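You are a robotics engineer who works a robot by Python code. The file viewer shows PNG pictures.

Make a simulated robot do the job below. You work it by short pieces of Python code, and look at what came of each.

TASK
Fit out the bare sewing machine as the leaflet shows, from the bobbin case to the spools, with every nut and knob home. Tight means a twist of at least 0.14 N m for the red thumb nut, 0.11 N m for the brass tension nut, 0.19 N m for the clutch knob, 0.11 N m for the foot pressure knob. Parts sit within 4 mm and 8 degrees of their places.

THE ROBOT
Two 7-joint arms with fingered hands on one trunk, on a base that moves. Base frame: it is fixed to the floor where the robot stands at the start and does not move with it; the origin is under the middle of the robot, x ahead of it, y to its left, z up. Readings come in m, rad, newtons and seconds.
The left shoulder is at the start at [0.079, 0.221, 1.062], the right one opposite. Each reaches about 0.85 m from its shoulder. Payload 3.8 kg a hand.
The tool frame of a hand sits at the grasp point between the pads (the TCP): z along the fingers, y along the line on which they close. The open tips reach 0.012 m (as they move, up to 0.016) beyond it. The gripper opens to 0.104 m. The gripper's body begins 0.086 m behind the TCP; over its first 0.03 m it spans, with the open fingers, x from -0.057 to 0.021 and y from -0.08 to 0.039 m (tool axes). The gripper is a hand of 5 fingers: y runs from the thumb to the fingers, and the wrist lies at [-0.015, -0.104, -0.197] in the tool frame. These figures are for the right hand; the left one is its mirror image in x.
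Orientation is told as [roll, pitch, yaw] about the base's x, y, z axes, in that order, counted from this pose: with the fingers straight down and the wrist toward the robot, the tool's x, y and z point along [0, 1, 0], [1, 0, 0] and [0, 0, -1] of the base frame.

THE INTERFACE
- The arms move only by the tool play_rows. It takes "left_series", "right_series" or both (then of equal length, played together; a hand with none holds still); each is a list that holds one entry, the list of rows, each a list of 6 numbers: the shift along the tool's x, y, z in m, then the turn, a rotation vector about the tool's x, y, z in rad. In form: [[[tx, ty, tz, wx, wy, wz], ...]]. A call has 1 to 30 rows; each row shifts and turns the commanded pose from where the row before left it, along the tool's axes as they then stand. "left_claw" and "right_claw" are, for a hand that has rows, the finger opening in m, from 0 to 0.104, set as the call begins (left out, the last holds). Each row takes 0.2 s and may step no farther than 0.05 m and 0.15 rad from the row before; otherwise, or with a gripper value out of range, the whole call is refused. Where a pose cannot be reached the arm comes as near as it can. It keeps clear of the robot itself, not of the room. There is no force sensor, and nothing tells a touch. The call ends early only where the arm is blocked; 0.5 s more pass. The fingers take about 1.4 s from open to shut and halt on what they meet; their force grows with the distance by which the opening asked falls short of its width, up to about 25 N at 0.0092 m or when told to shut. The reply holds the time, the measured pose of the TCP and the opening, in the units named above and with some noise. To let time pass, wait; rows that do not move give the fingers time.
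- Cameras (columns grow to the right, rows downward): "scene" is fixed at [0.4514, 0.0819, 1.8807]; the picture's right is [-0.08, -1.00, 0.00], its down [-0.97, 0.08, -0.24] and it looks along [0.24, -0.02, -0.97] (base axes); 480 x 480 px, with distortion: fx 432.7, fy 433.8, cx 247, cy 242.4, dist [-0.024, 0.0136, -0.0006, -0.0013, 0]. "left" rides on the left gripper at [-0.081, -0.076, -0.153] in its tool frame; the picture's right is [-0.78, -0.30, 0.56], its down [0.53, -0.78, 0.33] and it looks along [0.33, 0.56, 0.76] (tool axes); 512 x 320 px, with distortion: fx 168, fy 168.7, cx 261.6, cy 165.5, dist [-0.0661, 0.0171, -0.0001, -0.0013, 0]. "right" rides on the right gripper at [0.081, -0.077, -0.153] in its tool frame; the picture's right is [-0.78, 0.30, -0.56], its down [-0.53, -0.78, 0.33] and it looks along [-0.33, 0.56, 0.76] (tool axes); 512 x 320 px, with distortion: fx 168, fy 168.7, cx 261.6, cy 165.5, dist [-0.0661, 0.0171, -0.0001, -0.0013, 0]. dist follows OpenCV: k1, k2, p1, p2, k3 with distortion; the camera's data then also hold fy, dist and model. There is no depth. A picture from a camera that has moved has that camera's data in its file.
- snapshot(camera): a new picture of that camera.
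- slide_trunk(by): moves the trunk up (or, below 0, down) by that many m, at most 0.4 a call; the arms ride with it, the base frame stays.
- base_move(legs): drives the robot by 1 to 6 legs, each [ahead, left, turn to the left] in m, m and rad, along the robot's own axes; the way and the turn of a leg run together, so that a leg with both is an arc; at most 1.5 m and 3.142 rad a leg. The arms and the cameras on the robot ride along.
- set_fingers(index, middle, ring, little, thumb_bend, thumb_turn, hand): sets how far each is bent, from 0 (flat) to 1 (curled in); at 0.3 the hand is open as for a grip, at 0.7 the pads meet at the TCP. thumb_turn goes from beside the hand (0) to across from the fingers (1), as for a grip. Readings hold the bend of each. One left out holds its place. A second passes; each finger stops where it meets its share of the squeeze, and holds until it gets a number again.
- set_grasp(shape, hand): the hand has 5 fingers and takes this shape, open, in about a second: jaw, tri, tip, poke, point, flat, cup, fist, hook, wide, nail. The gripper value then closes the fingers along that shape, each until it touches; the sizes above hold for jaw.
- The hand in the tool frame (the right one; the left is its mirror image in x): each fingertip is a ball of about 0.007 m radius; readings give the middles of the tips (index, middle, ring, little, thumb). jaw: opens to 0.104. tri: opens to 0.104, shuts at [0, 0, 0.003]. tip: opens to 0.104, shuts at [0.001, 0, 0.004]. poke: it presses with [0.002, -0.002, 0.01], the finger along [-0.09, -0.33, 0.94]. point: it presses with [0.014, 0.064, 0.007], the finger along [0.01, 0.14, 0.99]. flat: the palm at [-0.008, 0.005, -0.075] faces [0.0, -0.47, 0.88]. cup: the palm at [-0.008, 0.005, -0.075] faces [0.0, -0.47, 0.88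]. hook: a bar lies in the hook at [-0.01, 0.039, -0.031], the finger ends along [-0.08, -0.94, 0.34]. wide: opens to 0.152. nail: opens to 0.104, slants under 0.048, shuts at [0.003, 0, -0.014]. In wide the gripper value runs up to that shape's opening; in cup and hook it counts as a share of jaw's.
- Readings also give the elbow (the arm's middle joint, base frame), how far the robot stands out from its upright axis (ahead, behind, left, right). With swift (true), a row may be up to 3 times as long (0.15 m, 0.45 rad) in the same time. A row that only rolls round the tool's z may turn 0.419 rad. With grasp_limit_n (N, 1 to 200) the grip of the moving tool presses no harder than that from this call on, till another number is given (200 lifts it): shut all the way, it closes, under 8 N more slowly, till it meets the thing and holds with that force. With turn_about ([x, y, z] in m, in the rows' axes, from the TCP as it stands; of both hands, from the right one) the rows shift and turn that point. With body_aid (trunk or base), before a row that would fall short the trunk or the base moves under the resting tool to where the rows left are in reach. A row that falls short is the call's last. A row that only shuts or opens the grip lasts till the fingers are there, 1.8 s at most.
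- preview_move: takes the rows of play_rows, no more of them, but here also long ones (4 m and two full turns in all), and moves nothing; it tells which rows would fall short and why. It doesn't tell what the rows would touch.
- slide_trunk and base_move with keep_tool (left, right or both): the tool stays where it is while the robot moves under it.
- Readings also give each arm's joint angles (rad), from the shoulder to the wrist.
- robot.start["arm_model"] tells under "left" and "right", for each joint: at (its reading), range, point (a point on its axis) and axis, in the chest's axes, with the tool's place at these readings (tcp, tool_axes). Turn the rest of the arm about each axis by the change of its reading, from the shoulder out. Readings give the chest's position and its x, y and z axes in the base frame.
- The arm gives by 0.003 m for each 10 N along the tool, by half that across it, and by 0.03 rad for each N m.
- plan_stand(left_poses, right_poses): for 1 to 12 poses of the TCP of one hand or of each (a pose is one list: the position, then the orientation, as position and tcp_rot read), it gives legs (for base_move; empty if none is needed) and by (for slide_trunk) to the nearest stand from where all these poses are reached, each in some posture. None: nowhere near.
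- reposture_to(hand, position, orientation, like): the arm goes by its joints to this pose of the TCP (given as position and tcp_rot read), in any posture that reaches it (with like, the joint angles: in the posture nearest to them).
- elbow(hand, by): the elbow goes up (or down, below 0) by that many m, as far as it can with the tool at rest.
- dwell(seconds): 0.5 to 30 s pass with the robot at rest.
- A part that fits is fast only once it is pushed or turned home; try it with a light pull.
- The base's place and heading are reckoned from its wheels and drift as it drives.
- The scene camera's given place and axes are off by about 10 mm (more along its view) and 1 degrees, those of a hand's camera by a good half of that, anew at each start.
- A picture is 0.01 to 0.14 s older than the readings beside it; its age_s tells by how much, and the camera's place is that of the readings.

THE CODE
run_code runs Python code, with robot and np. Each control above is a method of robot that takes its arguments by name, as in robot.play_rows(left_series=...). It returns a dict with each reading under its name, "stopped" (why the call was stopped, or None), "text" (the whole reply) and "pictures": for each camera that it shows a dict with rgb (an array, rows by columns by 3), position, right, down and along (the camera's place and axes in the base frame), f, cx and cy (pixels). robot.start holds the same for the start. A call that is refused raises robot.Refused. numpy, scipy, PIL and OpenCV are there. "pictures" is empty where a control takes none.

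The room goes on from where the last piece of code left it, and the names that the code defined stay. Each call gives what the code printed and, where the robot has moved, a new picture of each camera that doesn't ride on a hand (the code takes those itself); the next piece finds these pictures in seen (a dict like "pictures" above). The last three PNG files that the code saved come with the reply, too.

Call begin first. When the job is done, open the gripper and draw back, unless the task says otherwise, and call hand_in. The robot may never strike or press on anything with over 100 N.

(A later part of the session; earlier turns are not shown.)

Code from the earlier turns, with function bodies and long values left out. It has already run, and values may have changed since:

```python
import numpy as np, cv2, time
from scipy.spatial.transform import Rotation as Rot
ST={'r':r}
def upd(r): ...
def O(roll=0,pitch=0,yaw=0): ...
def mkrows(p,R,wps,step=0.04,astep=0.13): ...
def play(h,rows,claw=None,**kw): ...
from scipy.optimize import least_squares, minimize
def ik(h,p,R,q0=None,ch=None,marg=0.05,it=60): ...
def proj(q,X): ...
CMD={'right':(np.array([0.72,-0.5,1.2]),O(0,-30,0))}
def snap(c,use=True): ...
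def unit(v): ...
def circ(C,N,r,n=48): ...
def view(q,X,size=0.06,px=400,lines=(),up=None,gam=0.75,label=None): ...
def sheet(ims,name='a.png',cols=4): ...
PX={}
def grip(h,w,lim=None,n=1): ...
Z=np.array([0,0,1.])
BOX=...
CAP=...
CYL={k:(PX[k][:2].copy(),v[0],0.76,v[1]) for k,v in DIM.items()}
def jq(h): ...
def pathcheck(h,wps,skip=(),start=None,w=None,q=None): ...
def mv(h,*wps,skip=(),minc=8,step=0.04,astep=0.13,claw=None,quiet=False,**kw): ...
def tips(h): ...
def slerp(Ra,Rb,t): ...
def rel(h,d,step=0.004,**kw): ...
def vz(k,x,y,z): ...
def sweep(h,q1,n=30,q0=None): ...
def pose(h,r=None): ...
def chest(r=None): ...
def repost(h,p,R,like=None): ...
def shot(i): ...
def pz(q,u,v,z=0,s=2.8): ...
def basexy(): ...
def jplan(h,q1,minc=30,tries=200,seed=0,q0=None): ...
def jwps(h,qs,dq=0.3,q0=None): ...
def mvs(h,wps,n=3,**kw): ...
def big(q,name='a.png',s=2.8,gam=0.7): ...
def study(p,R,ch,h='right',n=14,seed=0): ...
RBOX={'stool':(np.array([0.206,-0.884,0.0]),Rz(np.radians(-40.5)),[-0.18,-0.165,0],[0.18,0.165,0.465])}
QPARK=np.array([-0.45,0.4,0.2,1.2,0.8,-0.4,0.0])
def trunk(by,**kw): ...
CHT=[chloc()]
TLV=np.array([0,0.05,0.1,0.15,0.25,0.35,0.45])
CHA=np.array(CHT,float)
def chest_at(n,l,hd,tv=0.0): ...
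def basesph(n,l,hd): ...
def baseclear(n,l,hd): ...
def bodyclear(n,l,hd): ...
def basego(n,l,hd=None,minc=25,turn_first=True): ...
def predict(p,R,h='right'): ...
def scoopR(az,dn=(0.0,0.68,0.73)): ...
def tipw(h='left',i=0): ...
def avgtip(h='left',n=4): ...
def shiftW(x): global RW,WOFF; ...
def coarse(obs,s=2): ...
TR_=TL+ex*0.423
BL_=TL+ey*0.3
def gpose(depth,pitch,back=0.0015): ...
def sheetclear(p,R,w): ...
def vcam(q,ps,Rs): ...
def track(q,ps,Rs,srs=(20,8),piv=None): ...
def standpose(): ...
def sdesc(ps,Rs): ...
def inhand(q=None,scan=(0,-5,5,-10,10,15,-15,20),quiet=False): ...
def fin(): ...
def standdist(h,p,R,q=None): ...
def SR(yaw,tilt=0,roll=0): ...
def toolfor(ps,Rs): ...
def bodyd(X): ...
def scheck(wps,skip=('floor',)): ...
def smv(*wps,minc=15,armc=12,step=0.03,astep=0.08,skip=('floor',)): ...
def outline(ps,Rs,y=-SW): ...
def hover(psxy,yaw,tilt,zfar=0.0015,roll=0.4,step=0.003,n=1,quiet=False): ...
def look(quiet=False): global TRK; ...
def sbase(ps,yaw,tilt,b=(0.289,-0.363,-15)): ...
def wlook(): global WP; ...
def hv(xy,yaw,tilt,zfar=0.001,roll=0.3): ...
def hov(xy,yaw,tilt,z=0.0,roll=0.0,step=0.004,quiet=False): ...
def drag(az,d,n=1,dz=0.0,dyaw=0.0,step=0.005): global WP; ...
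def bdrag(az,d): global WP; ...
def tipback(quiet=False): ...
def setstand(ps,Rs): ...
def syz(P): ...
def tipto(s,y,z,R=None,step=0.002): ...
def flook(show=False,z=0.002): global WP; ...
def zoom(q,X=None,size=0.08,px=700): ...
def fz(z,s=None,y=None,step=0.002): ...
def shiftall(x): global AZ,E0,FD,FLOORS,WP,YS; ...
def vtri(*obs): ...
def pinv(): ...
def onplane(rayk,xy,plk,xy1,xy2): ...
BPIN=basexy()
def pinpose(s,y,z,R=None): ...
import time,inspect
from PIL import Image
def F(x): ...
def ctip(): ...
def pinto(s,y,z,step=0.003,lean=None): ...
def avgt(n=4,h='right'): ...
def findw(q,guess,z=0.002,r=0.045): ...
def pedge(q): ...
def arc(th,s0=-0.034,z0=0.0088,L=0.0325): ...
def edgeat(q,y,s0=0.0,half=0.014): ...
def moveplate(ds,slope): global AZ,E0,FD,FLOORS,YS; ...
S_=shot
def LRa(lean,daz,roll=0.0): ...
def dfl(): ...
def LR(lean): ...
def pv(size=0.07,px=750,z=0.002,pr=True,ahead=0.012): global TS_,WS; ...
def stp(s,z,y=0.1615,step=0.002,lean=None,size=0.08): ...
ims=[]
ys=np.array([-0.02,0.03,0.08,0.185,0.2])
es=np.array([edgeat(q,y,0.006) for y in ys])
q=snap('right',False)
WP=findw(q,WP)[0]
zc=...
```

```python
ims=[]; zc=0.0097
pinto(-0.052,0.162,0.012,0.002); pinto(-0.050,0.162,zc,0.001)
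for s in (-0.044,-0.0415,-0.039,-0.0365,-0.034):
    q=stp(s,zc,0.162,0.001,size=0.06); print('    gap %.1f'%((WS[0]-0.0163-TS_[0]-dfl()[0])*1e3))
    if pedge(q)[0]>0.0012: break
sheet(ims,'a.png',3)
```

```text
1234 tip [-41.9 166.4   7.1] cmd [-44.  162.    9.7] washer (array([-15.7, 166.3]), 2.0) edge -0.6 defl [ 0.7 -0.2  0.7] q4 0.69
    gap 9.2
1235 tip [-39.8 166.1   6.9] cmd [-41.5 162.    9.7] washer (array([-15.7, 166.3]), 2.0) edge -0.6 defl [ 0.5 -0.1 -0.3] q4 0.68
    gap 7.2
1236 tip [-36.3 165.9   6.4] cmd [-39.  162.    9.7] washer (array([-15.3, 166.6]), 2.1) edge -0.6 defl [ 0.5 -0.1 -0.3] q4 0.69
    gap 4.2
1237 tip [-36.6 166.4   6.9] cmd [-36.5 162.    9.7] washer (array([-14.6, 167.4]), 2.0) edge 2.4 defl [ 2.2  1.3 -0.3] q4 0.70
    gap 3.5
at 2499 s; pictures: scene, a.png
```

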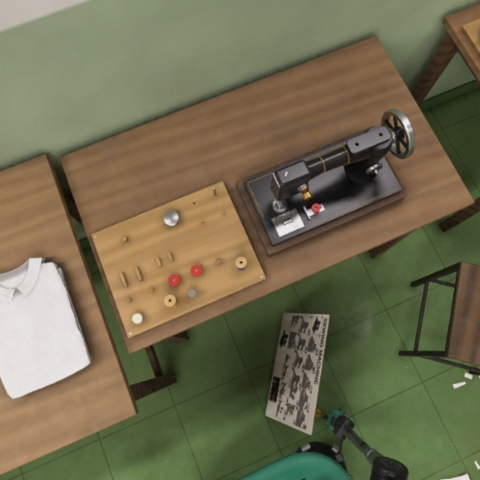

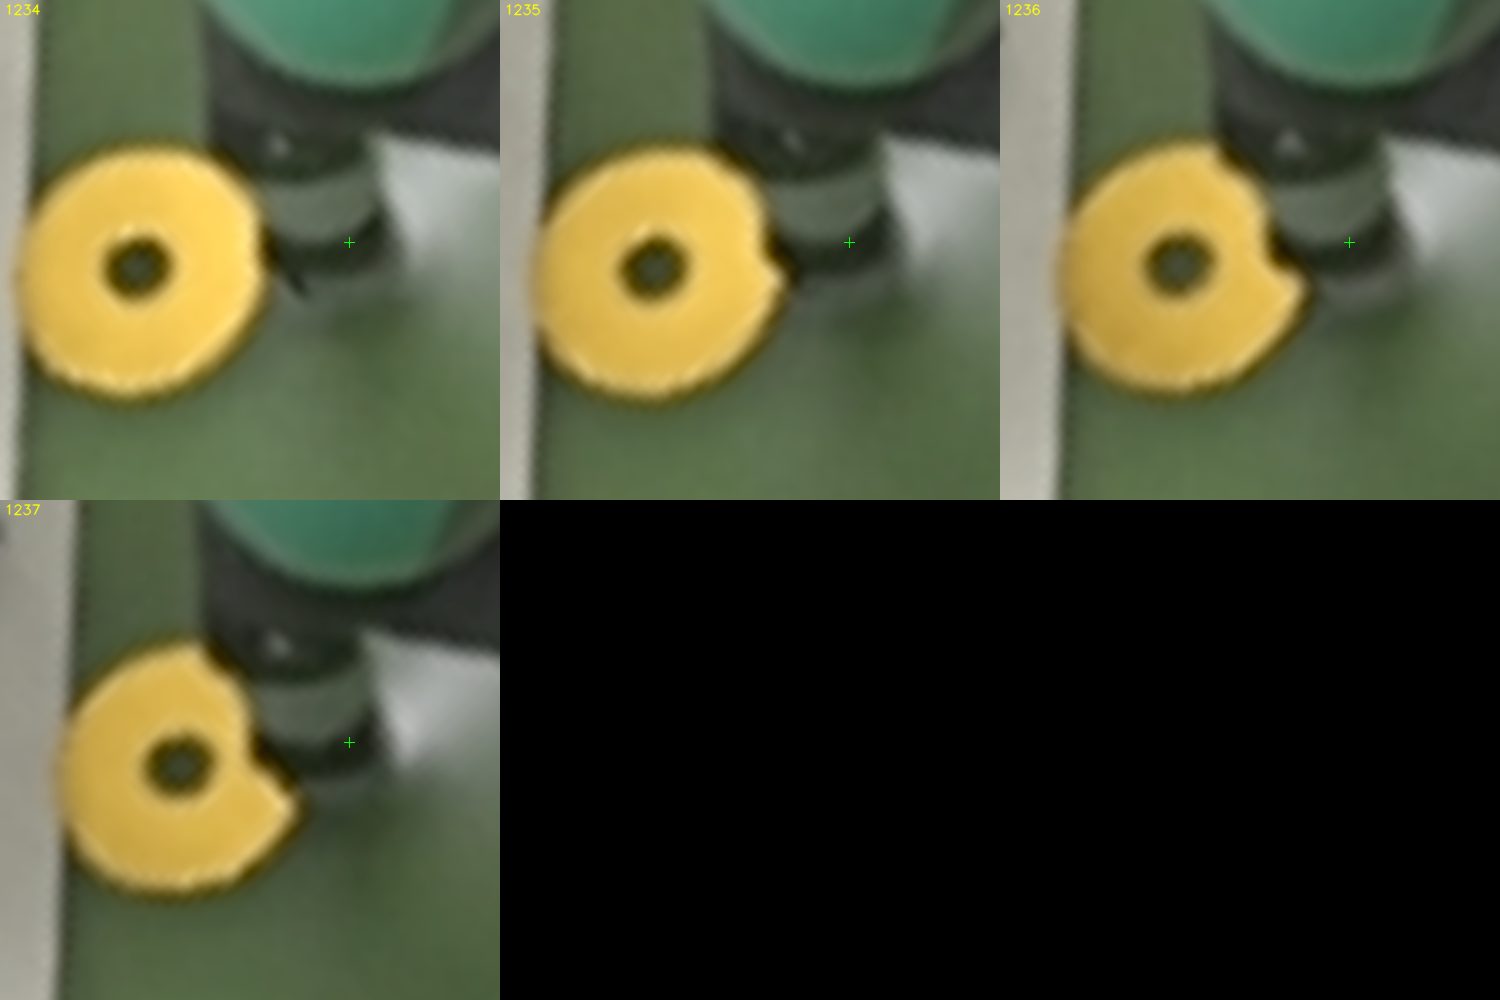

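```python
ims=[]
p,R=CMD['right']; wps=[pinpose(-0.0355,0.162,0.0105),pinpose(-0.034,0.162,0.0125),pinpose(-0.032,0.162,0.018)]
play('right',mkrows(p,R,wps,0.002)); CMD['right']=wps[-1]; q,im=pv(0.06,500); ims.append(im)
stp(-0.030,0.023,0.162,0.002,size=0.06)
sheet(ims,'a.png',2)
```

```text
1238 tip [-34.1 167.   14.8] cmd [-32. 162.  18.] washer (array([-15.1, 168.2]), 1.9) edge 4.1 defl [-0.2  0.9  0.1] q4 0.79
1239 tip [-31.5 165.4  20.5] cmd [-30. 162.  23.] washer (array([-15.2, 167.5]), 1.8) edge 4.1 defl [-0.2  0.9  0.1] q4 0.84
at 2502 s; pictures: scene, a.png
```

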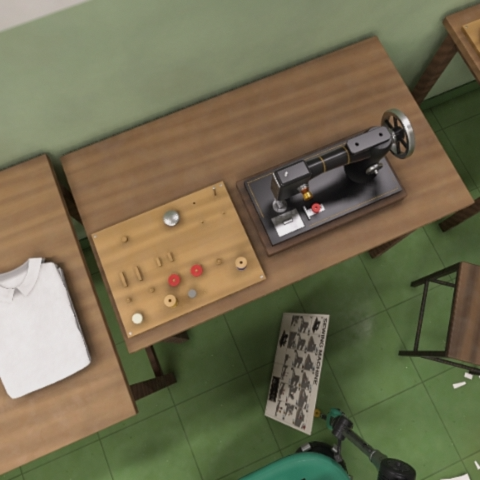

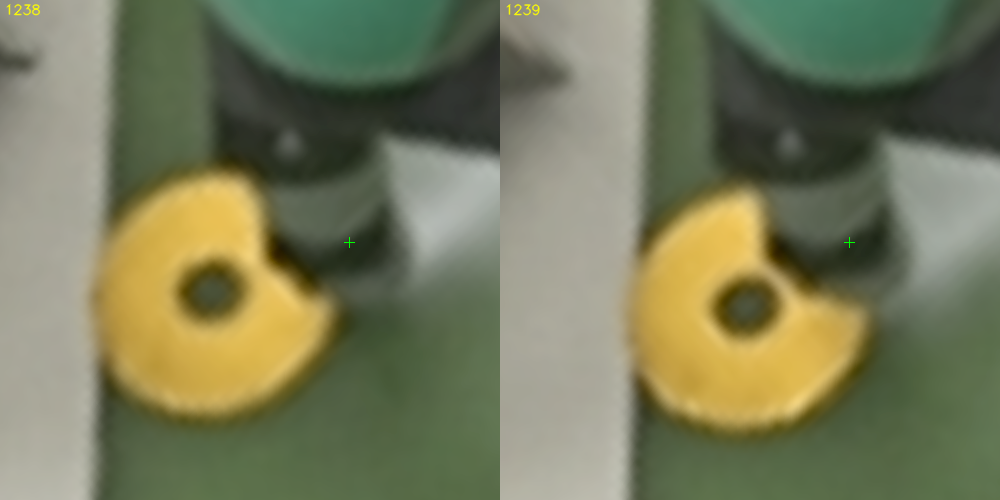

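```python
ims=[]; ROLL=3
pinto(-0.022,0.148,0.018,0.004,lean=37); q,im=pv(0.07,500); ims.append(im)
def off(): return TS_+np.array([pedge(q)[0],-0.001,0])*0-ctip()
o=TS_-ctip()+dfl()*[1,1,0]; print('off',o*1e3)
s_,y_=WS[0]-o[0],WS[1]-0.0145-o[1]; print(s_,y_)
stp(s_,0.013,y_,0.002,size=0.07); stp(s_,0.0094,y_,0.001,size=0.07)
for k in (1,2,3):
    stp(s_,0.0094,y_-0.0015*k,0.00075,size=0.07)
sheet(ims,'a.png',3)
```

```text
1240 tip [-23.7 152.3  15.4] cmd [-22. 148.  18.] washer (array([-15.2, 167.5]), 2.3) edge 4.1 defl [-0.2  0.9  0.1] q4 0.70
off [-1.8453  5.2017 -2.5591]
-0.013389654445183335 0.14783613059262102
1241 tip [-14.6 152.1  10.4] cmd [-13.4 147.8  13. ] washer (array([-16.3, 167.1]), 2.3) edge 3.6 defl [-0.2  0.9  0.1] q4 0.64
1242 tip [-14.8 152.6   8.7] cmd [-13.4 147.8   9.4] washer (array([-15.9, 167.3]), 2.3) edge 4.4 defl [ 0.4 -0.1  1.1] q4 0.60
1243 tip [-14.9 151.5   8.6] cmd [-13.4 146.3   9.4] washer (array([-15.9, 167.3]), 2.4) edge 4.4 defl [4.8 1.  0.3] q4 0.60
1244 tip [-15.7 149.4   6.8] cmd [-13.4 144.8   9.4] washer (array([-16.9, 166.4]), 2.6) edge 4.1 defl [9.7 1.4 2. ] q4 0.58
1245 tip [-14.6 147.9   6.6] cmd [-13.4 143.3   9.4] washer (array([-26.4, 168. ]), 2.6) edge 4.6 defl [0.2 0.2 0.3] q4 0.57
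at 2511 s; pictures: scene, a.png
```

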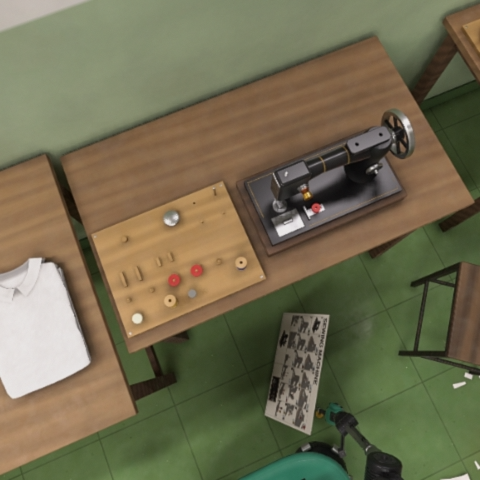

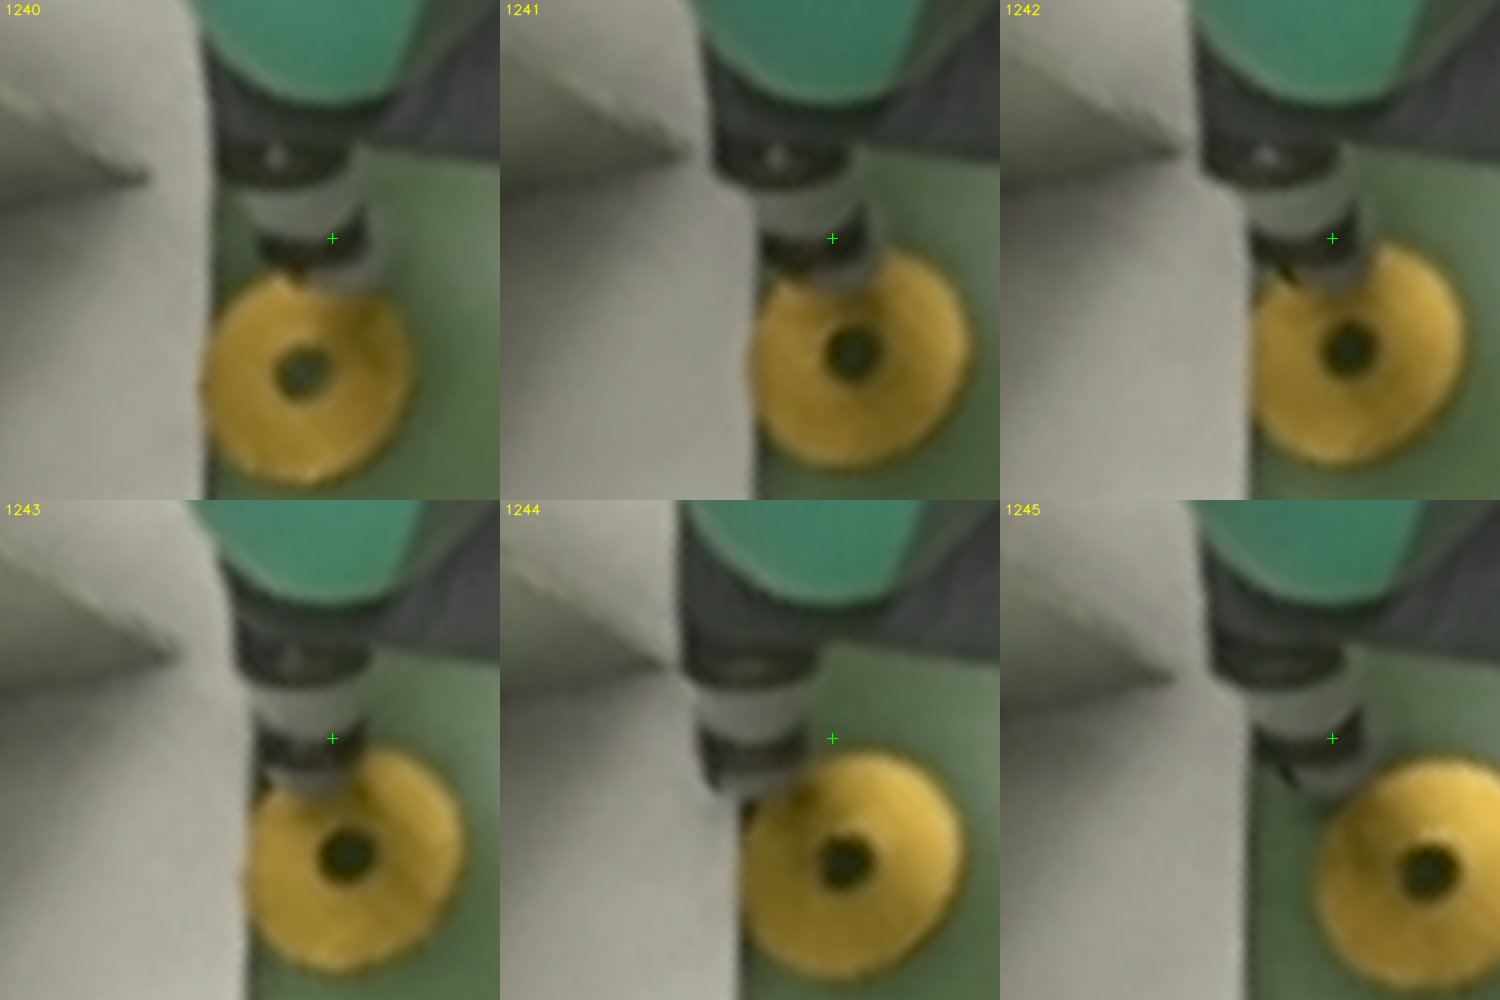

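```python
pinto(-0.02,0.143,0.03,0.004)
print(PX)
for nm,d in (('BOX',BOX),('CAP',CAP),('CYL',CYL),('RBOX',RBOX)): print(nm,{k:(np.round(np.hstack([np.ravel(x) for x in v]),3).tolist() if nm!='RBOX' else np.round(v[0],3).tolist()) for k,v in d.items()})
ims=[]
for key in ('blue','yellow'):
    X=np.array(PX[key][:3]) if key in PX else None
    D=[]
    for i in range(0,850):
        try: q=shot(i)
        except Exception: continue
        if q['cam']=='scene': continue
        v=X-q['position']; 
        if unit(v)@q['along']>0.7: D.append((np.linalg.norm(v),i,round(np.degrees(np.arcsin(-unit(v)[2])))))
    D.sort(); L=[d for d in D if d[2]<50][:2]+D[:1]; print(key,L)
    for d in L: ims.append(view(shot(d[1]),X-Z*0.02,0.08,500,[circ(X,Z,0.015),circ(X-Z*0.04,Z,0.015)],gam=0.7))
sheet(ims,'a.png',3)
```

```text
{'case': array([ 0.7355, -0.0988,  0.7829]), 'bobbin': array([ 0.6339, -0.0921,  0.7831]), 'plate': array([0.7432, 0.1262, 0.7923]), 'guide': array([ 0.8027, -0.0939,  0.7863]), 'rednut': array([ 0.7864, -0.0182,  0.792 ]), 'disc1': array([0.6884, 0.091 , 0.7854]), 'disc2': array([0.689 , 0.1532, 0.7839]), 'spring': array([ 0.7184, -0.1504,  0.7864]), 'brassnut': array([0.7689, 0.0652, 0.7846]), 'wheel': array([0.8523, 0.0868, 0.7993]), 'washer': array([ 0.6863, -0.0924,  0.7864]), 'clutch': array([ 0.8413, -0.0241,  0.7888]), 'cream': array([0.6355, 0.149 , 0.7859]), 'foot': array([ 0.6358, -0.0003,  0.799 ]), 'pin1': array([ 0.86  , -0.0948,  0.8234]), 'pin2': array([ 0.8597, -0.1561,  0.8231]), 'felt1': array([ 0.6875, -0.0319,  0.7861]), 'felt2': array([0.6879, 0.0297, 0.7869]), 'blue': array([ 0.6545, -0.1417,  0.8139]), 'yellow': array([0.6389, 0.0545, 0.8149]), 'screw': array([ 0.6068, -0.1766,  0.7739])}
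BOX {'head': [0.739, -0.352, 0.878, 0.785, -0.277, 0.984], 'top': [0.741, -0.549, 0.965, 0.779, -0.453, 0.992], 'bed': [0.661, -0.6, 0.76, 0.862, -0.232, 0.816], 'plinth': [0.648, -0.613, 0.76, 0.875, -0.219, 0.797], 'board': [0.597, -0.187, 0.76, 0.885, 0.187, 0.774], 'table': [0.565, -0.81, 0.72, 1.15, 0.2, 0.76], 'fence': [0.683, -0.345, 0.816, 0.718, -0.342, 0.832], 'gbody': [0.692, -0.392, 0.816, 0.709, -0.343, 0.82], 'railA': [0.721, 0.142, 0.76, 0.763, 0.15, 0.79], 'railB': [0.721, 0.103, 0.76, 0.763, 0.111, 0.79], 'railC': [0.733, 0.046, 0.76, 0.759, 0.054, 0.786], 'railD': [0.733, 0.014, 0.76, 0.759, 0.023, 0.786], 'side': [0.4, 0.244, 0.7, 1.15, 1.97, 0.83], 'shelfU': [-0.42, 1.885, 0.52, 0.49, 2.32, 1.9], 'shelfB': [-0.42, 1.89, 0.0, 0.49, 2.32, 0.1], 'shelfL1': [-0.42, 1.885, 0.0, -0.37, 1.94, 0.55], 'shelfL2': [0.42, 1.8, 0.0, 0.52, 1.95, 0.7], 'drawers': [-1.42, 1.92, 0.0, -0.61, 2.35, 0.95], 'legFR': [0.584, -0.775, 0.0, 0.629, -0.731, 0.73], 'legBR': [1.066, -0.779, 0.0, 1.113, -0.737, 0.73], 'railR': [0.6, -0.768, 0.158, 1.1, -0.741, 0.21], 'legFL': [0.595, 0.13, 0.0, 0.645, 0.18, 0.73], 'sideleg': [0.465, 0.236, 0.0, 0.525, 0.29, 0.73], 'tableR': [0.52, -2.2, 0.66, 1.15, -1.055, 0.95], 'legR2': [0.56, -1.127, 0.0, 0.606, -1.083, 0.73], 'railR2': [0.6, -1.122, 0.155, 1.1, -1.092, 0.215], 'wall': [1.145, -3.0, 0.0, 1.3, 3.0, 2.5], 'floor': [-3.0, -3.0, -0.1, 3.0, 3.0, 0.0], 'apron': [0.584, -0.775, 0.6, 1.113, 0.18, 0.73], 'apronR': [0.56, -2.2, 0.58, 1.11, -1.083, 0.72]}
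CAP {'arm': [0.761, -0.35, 0.952, 0.759, -0.54, 0.952, 0.024], 'pillar': [0.759, -0.531, 0.82, 0.759, -0.531, 0.979, 0.036], 'tstud': [0.709, -0.336, 0.929, 0.737, -0.336, 0.929, 0.002], 'tbase': [0.737, -0.336, 0.929, 0.74, -0.336, 0.929, 0.013], 'shaft': [0.759, -0.575, 0.951, 0.759, -0.598, 0.951, 0.008], 'dial': [0.712, -0.531, 0.881, 0.73, -0.531, 0.881, 0.004], 'bars': [0.755, -0.295, 0.82, 0.755, -0.295, 0.88, 0.012], 'hstud': [0.762, -0.298, 0.98, 0.762, -0.298, 0.992, 0.003], 'tdisc': [0.731, -0.337, 0.929, 0.737, -0.337, 0.929, 0.012], 'tspring': [0.719, -0.337, 0.929, 0.737, -0.337, 0.929, 0.01], 'tnut': [0.708, -0.337, 0.929, 0.737, -0.337, 0.929, 0.01], 'shaft2': [0.759, -0.575, 0.951, 0.759, -0.612, 0.951, 0.004], 'collar': [0.759, -0.568, 0.951, 0.759, -0.575, 0.951, 0.018], 'wheelM': [0.759, -0.581, 0.951, 0.759, -0.598, 0.951, 0.06]}
CYL {'disc1': [0.689, 0.092, 0.006, 0.76, 0.787], 'disc2': [0.69, 0.153, 0.006, 0.76, 0.787], 'clutch': [0.841, -0.024, 0.02, 0.76, 0.79], 'cream': [0.636, 0.149, 0.013, 0.76, 0.787], 'foot': [0.636, -0.0, 0.01, 0.76, 0.8], 'pin1': [0.86, -0.095, 0.003, 0.76, 0.824], 'pin2': [0.86, -0.156, 0.003, 0.76, 0.824], 'felt1': [0.687, -0.032, 0.015, 0.76, 0.788], 'felt2': [0.688, 0.03, 0.015, 0.76, 0.788], 'blue': [0.654, -0.142, 0.015, 0.76, 0.815], 'yellow': [0.639, 0.054, 0.015, 0.76, 0.815], 'peg1': [0.8, -0.157, 0.003, 0.76, 0.781], 'peg2': [0.802, -0.094, 0.003, 0.76, 0.785], 'rednutM': [0.701, -0.369, 0.011, 0.82, 0.838], 'wpeg': [0.856, 0.116, 0.007, 0.774, 0.787], 'washerpeg': [0.686, -0.092, 0.009, 0.76, 0.788]}
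RBOX {'stool': [0.192, -0.86, 0.0], 'sheet': [0.36, -0.159, 0.0], 'plate': [0.36, -0.159, 0.0], 'gus1': [0.154, -0.245, 0.0], 'gus2': [0.351, -0.382, 0.0]}
blue [(np.float64(0.07980417519973776), 95, 38), (np.float64(0.0798258496122847), 96, 38), (np.float64(0.07980417519973776), 95, 38)]
yellow [(np.float64(0.1205573783683396), 80, 28), (np.float64(0.16700660021867356), 81, 20), (np.float64(0.1205573783683396), 80, 28)]
at 2513 s; pictures: scene, a.png
```

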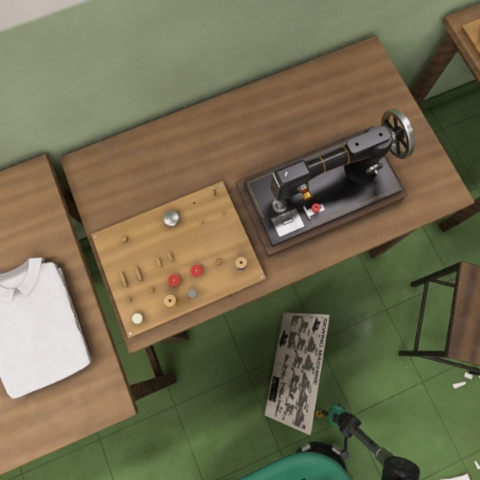

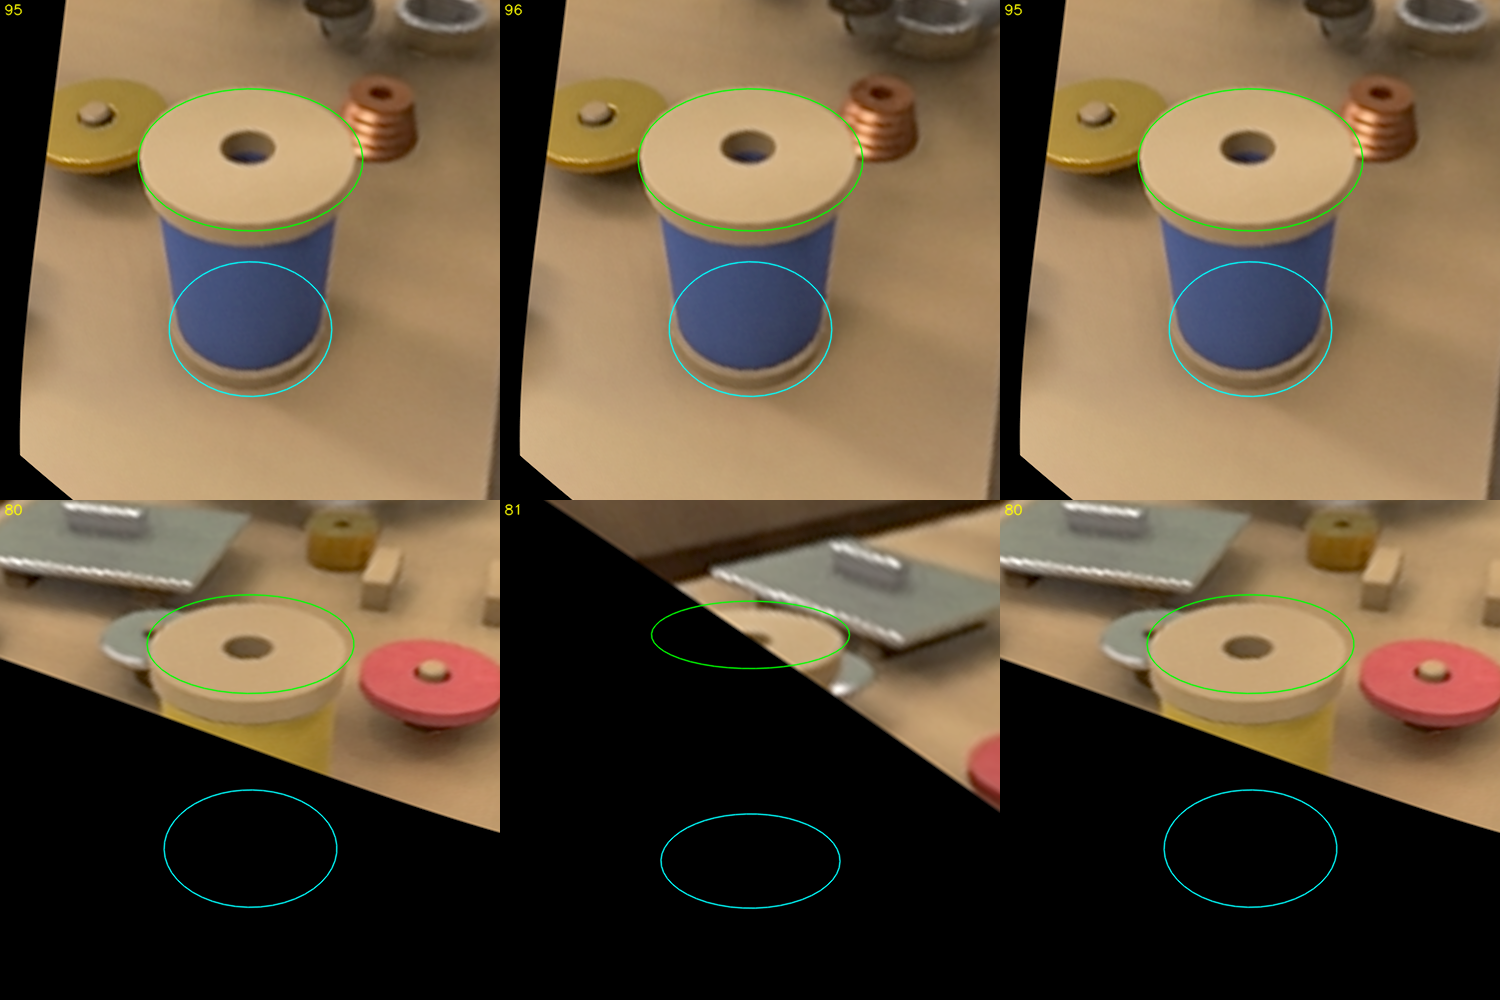

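```python
q=S_(1166)
for nm,(u,v) in dict(red1=(1078,55),red2=(1378,286),red3=(1380,435),dust=(1345,570),dust2=(1340,535)).items(): print(nm,pz(q,u,v,0).round(3))
q=S_(1167)
for nm,(u,v) in dict(red1=(1010,118),red2=(1325,313),red3=(1328,452),dust=(1290,550)).items(): print(nm,pz(q,u,v,0).round(3))
print(BL_,TR_,BPIN,QPARK,CHT if np.size(CHT)<5 else '',TLV)
```

```text
red1 [-0.405 -0.751  0.   ]
red2 [-1.439 -0.659  0.   ]
red3 [-1.435 -0.361  0.   ]
dust [-1.205 -0.12   0.   ]
dust2 [-1.183 -0.185  0.   ]
red1 [-0.406 -0.753  0.   ]
red2 [-1.456 -0.659  0.   ]
red3 [-1.454 -0.363  0.   ]
dust [-1.224 -0.18   0.   ]
[ 0.9167 -0.0525  0.7605] [ 1.0736 -0.4732  1.02  ] (np.float64(0.13975788358054594), np.float64(0.28801314088367624), np.float64(-0.15834273267394094)) [-0.45  0.4   0.2   1.2   0.8  -0.4   0.  ]  [0.   0.05 0.1  0.15 0.25 0.35 0.45]
at 2513 s; pictures: none, as the robot has not moved
```

```python
BOX['redstool']=[-0.80,-1.15,0,-0.39,-0.735,0.47]
wps=[pinpose(-0.06,0.12,0.12,LRa(45,180))]+[pinpose(-0.12,0.05,0.2,LRa(45,d)) for d in (180,150,120,90,60)]
mv('right',*wps,skip=('floor',),step=0.04,astep=0.13)
upd(robot.set_grasp(shape='tri',hand='right')); grip('right',0.045,200)
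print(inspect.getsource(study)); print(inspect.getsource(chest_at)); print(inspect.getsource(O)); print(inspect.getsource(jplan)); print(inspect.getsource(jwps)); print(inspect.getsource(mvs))
for b in ((-0.16,0.055,0),(-0.1,0.15,-5),(-0.05,0.2,-10),(0,0.25,-10)): print(b,bodyclear(*b),baseclear(*b)[:2])
print(CMD['right'],jq('right'))
```

```text
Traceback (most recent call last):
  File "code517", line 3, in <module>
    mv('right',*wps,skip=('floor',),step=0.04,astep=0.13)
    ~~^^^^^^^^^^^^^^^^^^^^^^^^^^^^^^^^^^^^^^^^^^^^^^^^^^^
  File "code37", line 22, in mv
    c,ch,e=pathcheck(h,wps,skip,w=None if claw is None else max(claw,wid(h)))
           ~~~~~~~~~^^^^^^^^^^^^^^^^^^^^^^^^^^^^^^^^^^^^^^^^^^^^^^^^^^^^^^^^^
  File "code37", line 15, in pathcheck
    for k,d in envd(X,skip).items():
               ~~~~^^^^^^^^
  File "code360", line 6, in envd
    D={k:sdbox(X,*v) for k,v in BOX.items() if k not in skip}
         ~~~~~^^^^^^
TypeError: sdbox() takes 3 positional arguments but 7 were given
at 2513 s; pictures: none, as the robot has not moved
```

```python
BOX['redstool']=([-0.80,-1.15,0],[-0.39,-0.735,0.47])
wps=[pinpose(-0.06,0.12,0.12,LRa(45,180))]+[pinpose(-0.12,0.05,0.2,LRa(45,d)) for d in (180,150,120,90,60)]
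mv('right',*wps,skip=('floor',),step=0.04,astep=0.13)
upd(robot.set_grasp(shape='tri',hand='right')); grip('right',0.045,200)
for b in ((-0.16,0.055,0),(-0.1,0.15,-5),(-0.05,0.2,-10),(0,0.25,-10)): print(b,bodyclear(*b),baseclear(*b)[:2])
print(CMD['right'],jq('right'))
```

```text
OFF [ 0.      0.0053 -0.0024] [-0.0025  0.0043  0.0025]
time_s: 2518.3
left_position: [0.0116, 0.491, 0.2248]
left_tcp_rot: [-0.224, 0.172, 0.826]
left_grip_width: 0.0046
left_shape: tip
left_bend: [0.68, 0.93, 0.95, 0.96, 0.69, 1.0]
left_fingertips: [[-0.0012, 0.0092, 0.004], [0.0084, -0.0038, -0.047], [0.0259, -0.0073, -0.0551], [0.0358, -0.0081, -0.06
mv right (70.3, 'gus1', 'little') (626.2, 'cam', 'cam')
(-0.16, 0.055, 0) (67, 'plate') [(67, 'plate'), (67, 'sheet')]
(-0.1, 0.15, -5) (11, 'sheet:right') [(36, 'sheet'), (75, 'plate')]
(-0.05, 0.2, -10) (-5, 'sheet:right') [(29, 'sheet'), (74, 'plate')]
(0, 0.25, -10) (5, 'gus1:right') [(30, 'sheet'), (65, 'plate')]
(array([ 0.1168, -0.2969,  0.2612]), array([[ 0.9052,  0.3005, -0.3005],
       [ 0.4249, -0.6401,  0.6401],
       [ 0.    , -0.7071, -0.7071]])) [-0.01   1.098 -0.428  1.672  1.    -0.744  1.401]
at 2521 s; pictures: scene
```

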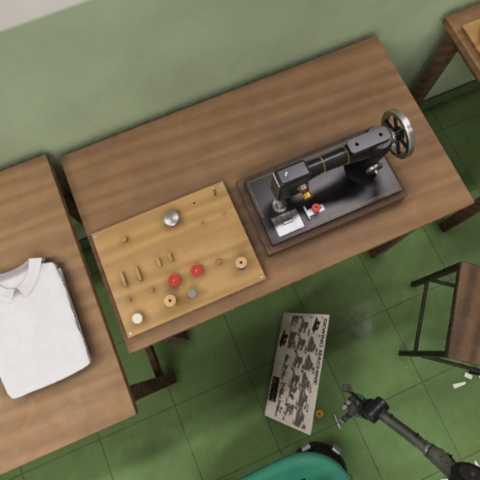

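```python
x,y,t=basexy(); print(np.c_[TLV,CHA])
for b in ((x,y,0),(-0.11,0.14,-5)):
  for tv in (0.05,0.1,0.15,0.25):
    ch=chest_at(*b,tv)
    for yaw in (0,):
        r=[study(np.array([0.6545,-0.1417,z]),O(0,0,yaw),ch,n=6) for z in (0.815,0.87)]
        print(b[0],tv,yaw,[(k[0][0],k[0][1].tolist()) if k else None for k in r])
```

```text
[[ 0.      0.1208  0.886  31.17  ]
 [ 0.05    0.0914  0.9522 24.68  ]
 [ 0.1     0.0667  1.0125 19.04  ]
 [ 0.15    0.0434  1.0718 14.08  ]
 [ 0.25    0.0051  1.1779  6.54  ]
 [ 0.35   -0.0196  1.2793  1.83  ]
 [ 0.45   -0.0277  1.3795  0.04  ]]
-0.15994603500472648 0.05 0 [((-11, 'blue', 'index'), [1.82, 0.32, -0.8, 0.87, 0.73, -1.35, 0.33]), ((44, 'blue', 'index'), [1.94, 0.28, -0.78, 0.77, 0.74, -1.41, 0.28])]
-0.15994603500472648 0.1 0 [((-11, 'blue', 'index'), [1.7, 0.26, -0.88, 0.66, 0.76, -1.16, 0.28]), ((44, 'blue', 'index'), [1.8, 0.23, -0.85, 0.61, 0.77, -1.23, 0.25])]
-0.15994603500472648 0.15 0 [None, None]
-0.15994603500472648 0.25 0 [None, None]
-0.11 0.05 0 [((-11, 'blue', 'index'), [1.74, 0.47, -0.79, 1.09, 0.82, -1.39, 0.29]), ((44, 'blue', 'index'), [1.86, 0.42, -0.77, 1.01, 0.83, -1.47, 0.25])]
-0.11 0.1 0 [((-11, 'blue', 'index'), [1.62, 0.43, -0.89, 0.94, 0.85, -1.21, 0.27]), ((44, 'blue', 'index'), [1.71, 0.41, -0.85, 0.91, 0.85, -1.31, 0.24])]
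-0.11 0.15 0 [((-11, 'blue', 'index'), [1.54, 0.34, -1.01, 0.69, 0.93, -1.01, 0.19]), ((44, 'blue', 'index'), [1.61, 0.34, -0.96, 0.71, 0.91, -1.12, 0.19])]
-0.11 0.25 0 [None, None]
at 2521 s; pictures: none, as the robot has not moved
```

```python
trunk(0.05)
PB_=np.array([0.6545,-0.1417,0.8139]); Rb_=O(0,0,0)
wps=[(np.array([0.2,-0.38,0.5]),slerp(CMD['right'][1],Rb_,0.4)),(np.array([0.36,-0.33,0.8]),slerp(CMD['right'][1],Rb_,0.85)),(np.array([0.47,-0.22,0.9]),Rb_),(PB_+[0,0,0.07],Rb_)]
print(pathcheck('right',wps)); 
for w in wps: mv('right',w,step=0.045,astep=0.14)
q=snap('right',False); big(q,'b.png'); print(jq('right'))
Image.fromarray(view(q,PB_,0.12,750,[circ(PB_,Z,0.015),circ(np.array([0.6863,-0.0924,0.7864]),Z,0.004),circ(PX['felt1'],Z,0.015)])).save('a.png')
```

```text
trunk (np.float64(0.0912), np.float64(0.9533), np.float64(24.51)) [-0.05, 0.406] stands [0.344, 0.383, 0.506, 0.512]
((59.1, 'blue', 'index'), (659.0, 'thumb', 'cam'), 0.0807)
mv right (98.4, 'sheet', 'index') (659.0, 'thumb', 'cam')
mv right (159.3, 'table', 'index') (726.5, 'cam', 'cam')
mv right (135.3, 'table', 'index') (767.1, 'cam', 'arm')
Traceback (most recent call last):
  File "code520", line 5, in <module>
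    for w in wps: mv('right',w,step=0.045,astep=0.14)
                  ~~^^^^^^^^^^^^^^^^^^^^^^^^^^^^^^^^^
  File "code37", line 28, in mv
    if not t.startswith('every row'): raise RuntimeError(t[:600])
                                      ^^^^^^^^^^^^^^^^^^^^^^^^^^^
RuntimeError: right hand would fall short: row 5 (row 5: joint 2 at its end (1 is at the shoulder); short by 0.04 m and 0.0 rad; another posture of the arm reaches the last pose; with body_aid the robot looks for a place from which the rows are in reach)
right fingertips at the last pose, as now bent (base frame): [[0.702, 0.055, 0.88], [0.706, 0.038, 0.88], [0.676, 0.013, 0.939], [0.678, 0.002, 0.945], [0.646, 0.03, 0.881]]
at 2528 s; pictures: scene
```

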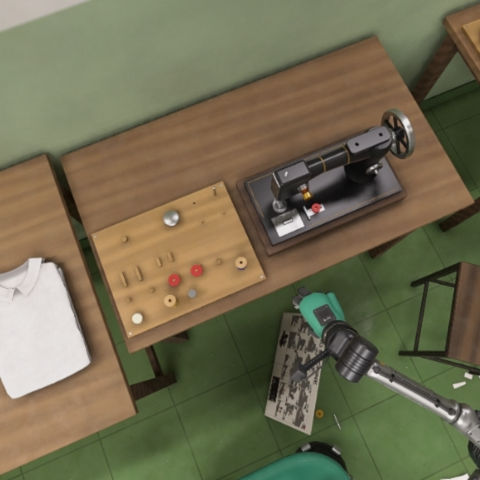

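```python
print(jq('right'),ST['r']['right_elbow'])
r=study(PB_+[0,0,0.07],Rb_,chest(),n=8); print(r[0]); qg=r[0][1]
p1=np.array([0.47,-0.22,0.92]); q1,e=ik('right',p1,Rb_,qg,marg=0.1); print(q1,e,sweep('right',q1))
```

```text
[-0.414  2.056  1.152  1.787  1.539 -1.222  0.695] [0.2114, -0.372, 1.0364]
((58, 'blue', 'index'), array([ 1.98,  0.25, -0.78,  0.71,  0.74, -1.41,  0.26]), array([ 0.25, -0.22,  0.95]))
[ 1.6487  0.8165 -0.5359  1.7504  0.9823 -1.8267  0.5105] 0.00017215344389338237 ((124.6, 'table', 'index', 0.79), 760.8)
at 2528 s; pictures: none, as the robot has not moved
```

```python
r=repost('right',p1,Rb_,q1); CMD['right']=(p1,Rb_); print(jq('right'),pose('right')[0])
mv('right',(PB_+[0,0,0.07],Rb_))
q=snap('right',False); big(q,'b.png'); print(jq('right'))
Image.fromarray(view(q,PB_,0.14,750,[circ(PB_,Z,0.015),circ(np.array([0.6863,-0.0924,0.7864]),Z,0.004),circ(PX['felt1'],Z,0.015)])).save('a.png')
```

```text
[ 1.887  0.988 -0.895  1.751  1.19  -1.644  0.604] [ 0.4697 -0.2203  0.919 ]
mv right (59.8, 'blue', 'thumb') (692.5, 'arm', 'arm')
[ 2.063  0.312 -1.054  0.717  0.981 -1.351  0.321]
at 2534 s; pictures: scene, b.png, a.png
```

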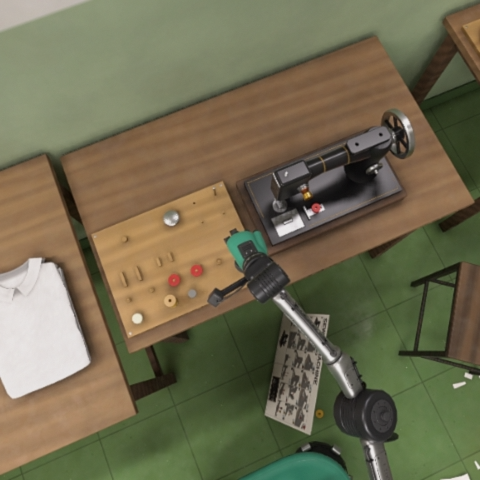

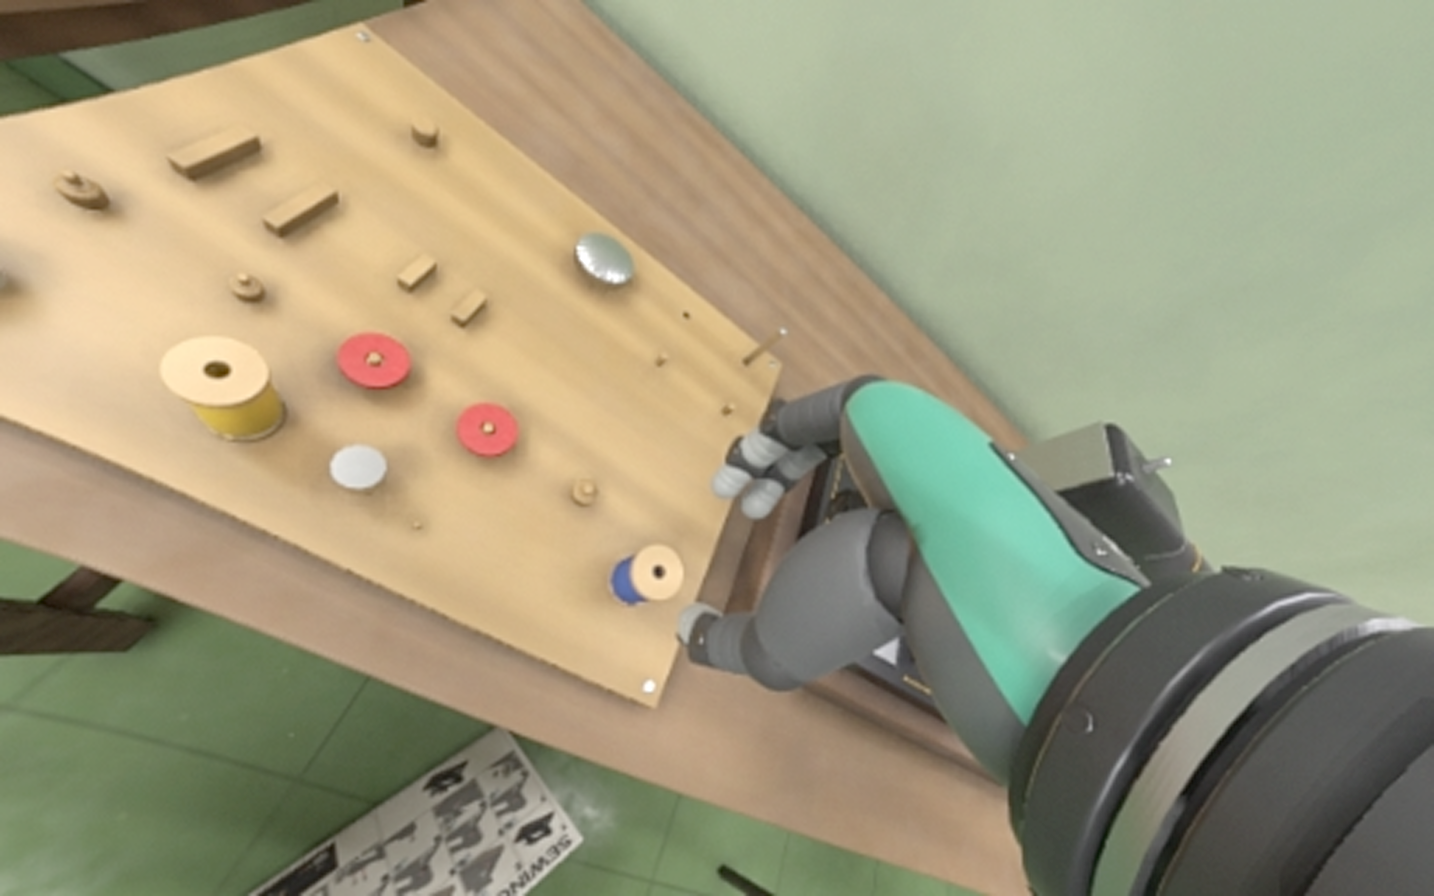

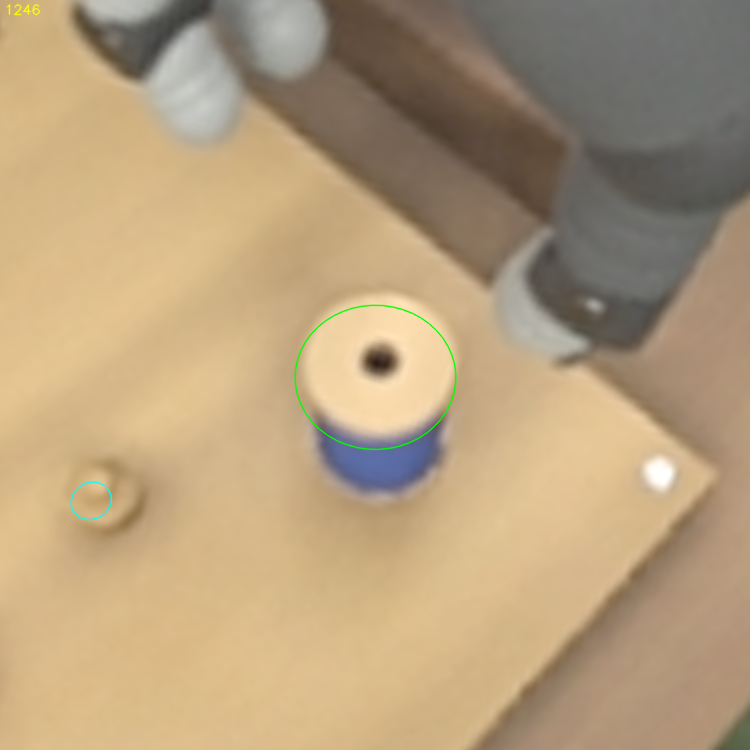

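```python
def boardfit(q,obs,s=2.8):
    c0=np.array([0.68,-0.05,0.8])
    f=lambda x,X:c0+Rot.from_rotvec([x[4],x[5],x[3]]).as_matrix()@(np.array(X)-c0)+x[:3]
    F=lambda x:np.r_[np.concatenate([proj(q,f(x,PX[k])[None])[0]-((np.array(uv)+0.5)/s-0.5) for k,uv in obs.items()])/0.4,x[4:]/0.004]
    r=least_squares(F,np.zeros(6),x_scale=0.001); print((r.x*1e3).round(1),(r.fun*0.4).round(1)); return lambda X:f(r.x,X)
f=boardfit(q,dict(blue=(657,571),yellow=(217,369),felt1=(487,428),felt2=(374,358),foot=(358,467),screw=(649,686),pin2=(783,331)))
B_=f(PB_); print(B_,vz(-1,379,360,B_[2]),q['vp']-CMD['right'][0])
B_=vz(-1,379,360,B_[2]); o_=q['vp']-CMD['right'][0]
grip('right',0.044,200)
mv('right',(B_+[0.0004,0,0.02]-o_,Rb_),skip=('blue',),step=0.02)
q=snap('right',False); print(q['vp'],tips('right')*1e3)
sheet([view(q,B_,0.08,750,[circ(B_,Z,0.015),circ(B_,Z,0.004)])],'a.png',1); big(q,'b.png')
```

```text
[ 1.3 -2.5  0.6 -2.4 -1.9  0. ] [ 0.5  0.2 -0.3  0.1  0.4  0.1  0.   0.1  0.2 -0.4 -0.6  0.  -0.3 -0.2 -0.2  0. ]
[ 0.6555 -0.1442  0.8147] [ 0.6558 -0.1442  0.8147] [-0.0011 -0.0009 -0.0003]
mv right (47.1, 'washerpeg', 'index') (694.6, 'arm', 'arm')
[ 0.6575 -0.1435  0.835 ] [[  8.2  29.5   3.6]
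 [ -8.7  29.8   4.3]
 [-24.6  -6.4 -55.3]
 [-35.7  -8.7 -61. ]
 [  0.4 -29.5   2.3]]
at 2536 s; pictures: scene, a.png, b.png
```

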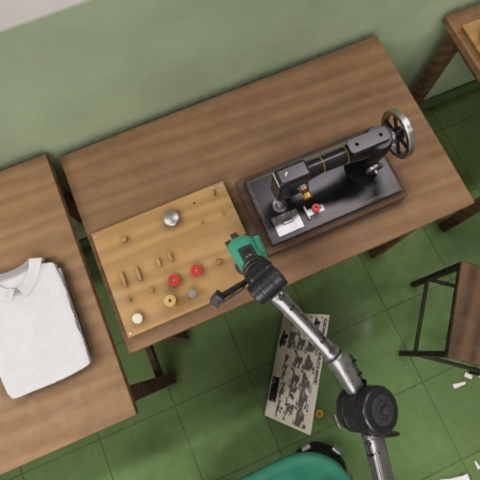

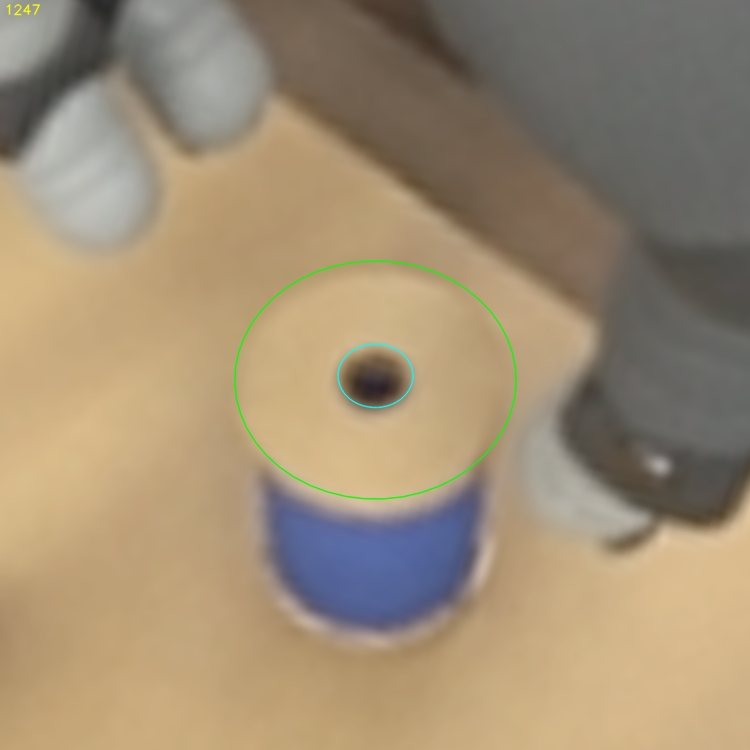

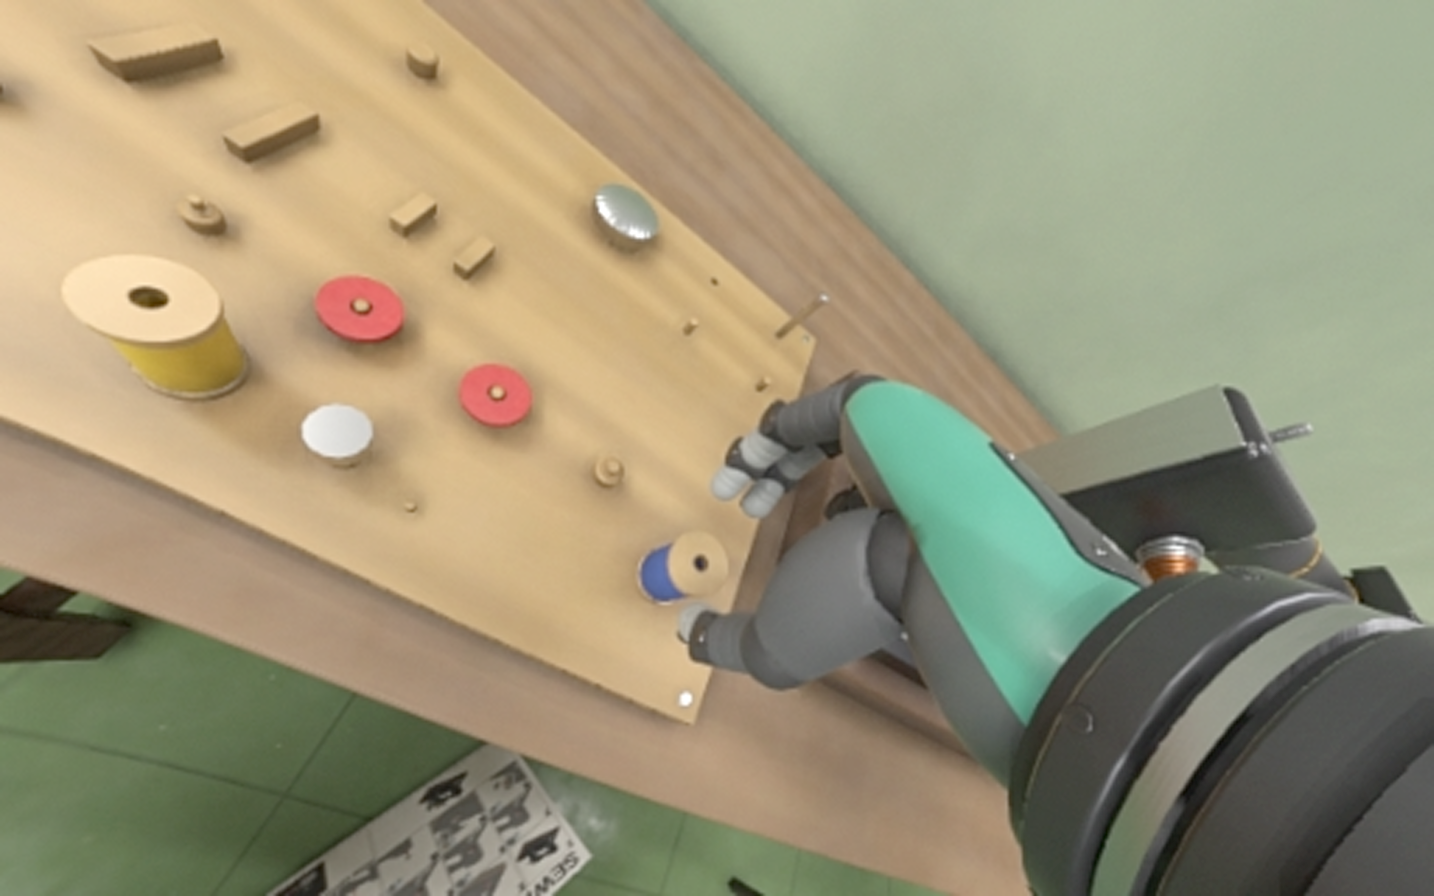

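```python
B_=vz(-1,374,380,B_[2]); tgt=B_+[-0.0002,0,0.0012]
rel('right',tgt+Z*0.005-q['vp'],step=0.005); q=snap('right',False); rel('right',tgt-q['vp'],step=0.002); q=snap('right',False); print((q['vp']-tgt)*1e3)
ims=[view(q,B_,0.08,500,[circ(B_,Z,0.015),circ(B_,Z,0.004)])]
grip('right',0.0,8); upd(robot.dwell(seconds=0.5)); fin(); q=snap('right',False); ims.append(view(q,B_,0.08,500,[circ(B_,Z,0.015),circ(B_,Z,0.004)]))
SP_T=q['vR'].T@(B_-q['vp']); print(SP_T*1e3)
rel('right',Z*0.02,step=0.005); q=snap('right',False); X=q['vp']+q['vR']@SP_T; fin()
ims.append(view(q,X,0.08,500,[circ(X,Z,0.015),circ(X,Z,0.004),circ(X-Z*0.04,Z,0.015)])); sheet(ims,'a.png',3)
```

```text
[-0.1313  0.3648  0.3621]
  w 0.0201 tips y [ 15.5  16.3  -6.8  -6.9 -19.5] z [  3.3   3.4 -64.3 -69.6   2.9]
[-0.2637  0.3628  1.4957]
  w 0.0201 tips y [ 15.5  16.3  -5.4  -5.8 -19.5] z [  3.3   3.4 -64.8 -69.3   2.9]
at 2542 s; pictures: scene, a.png
```

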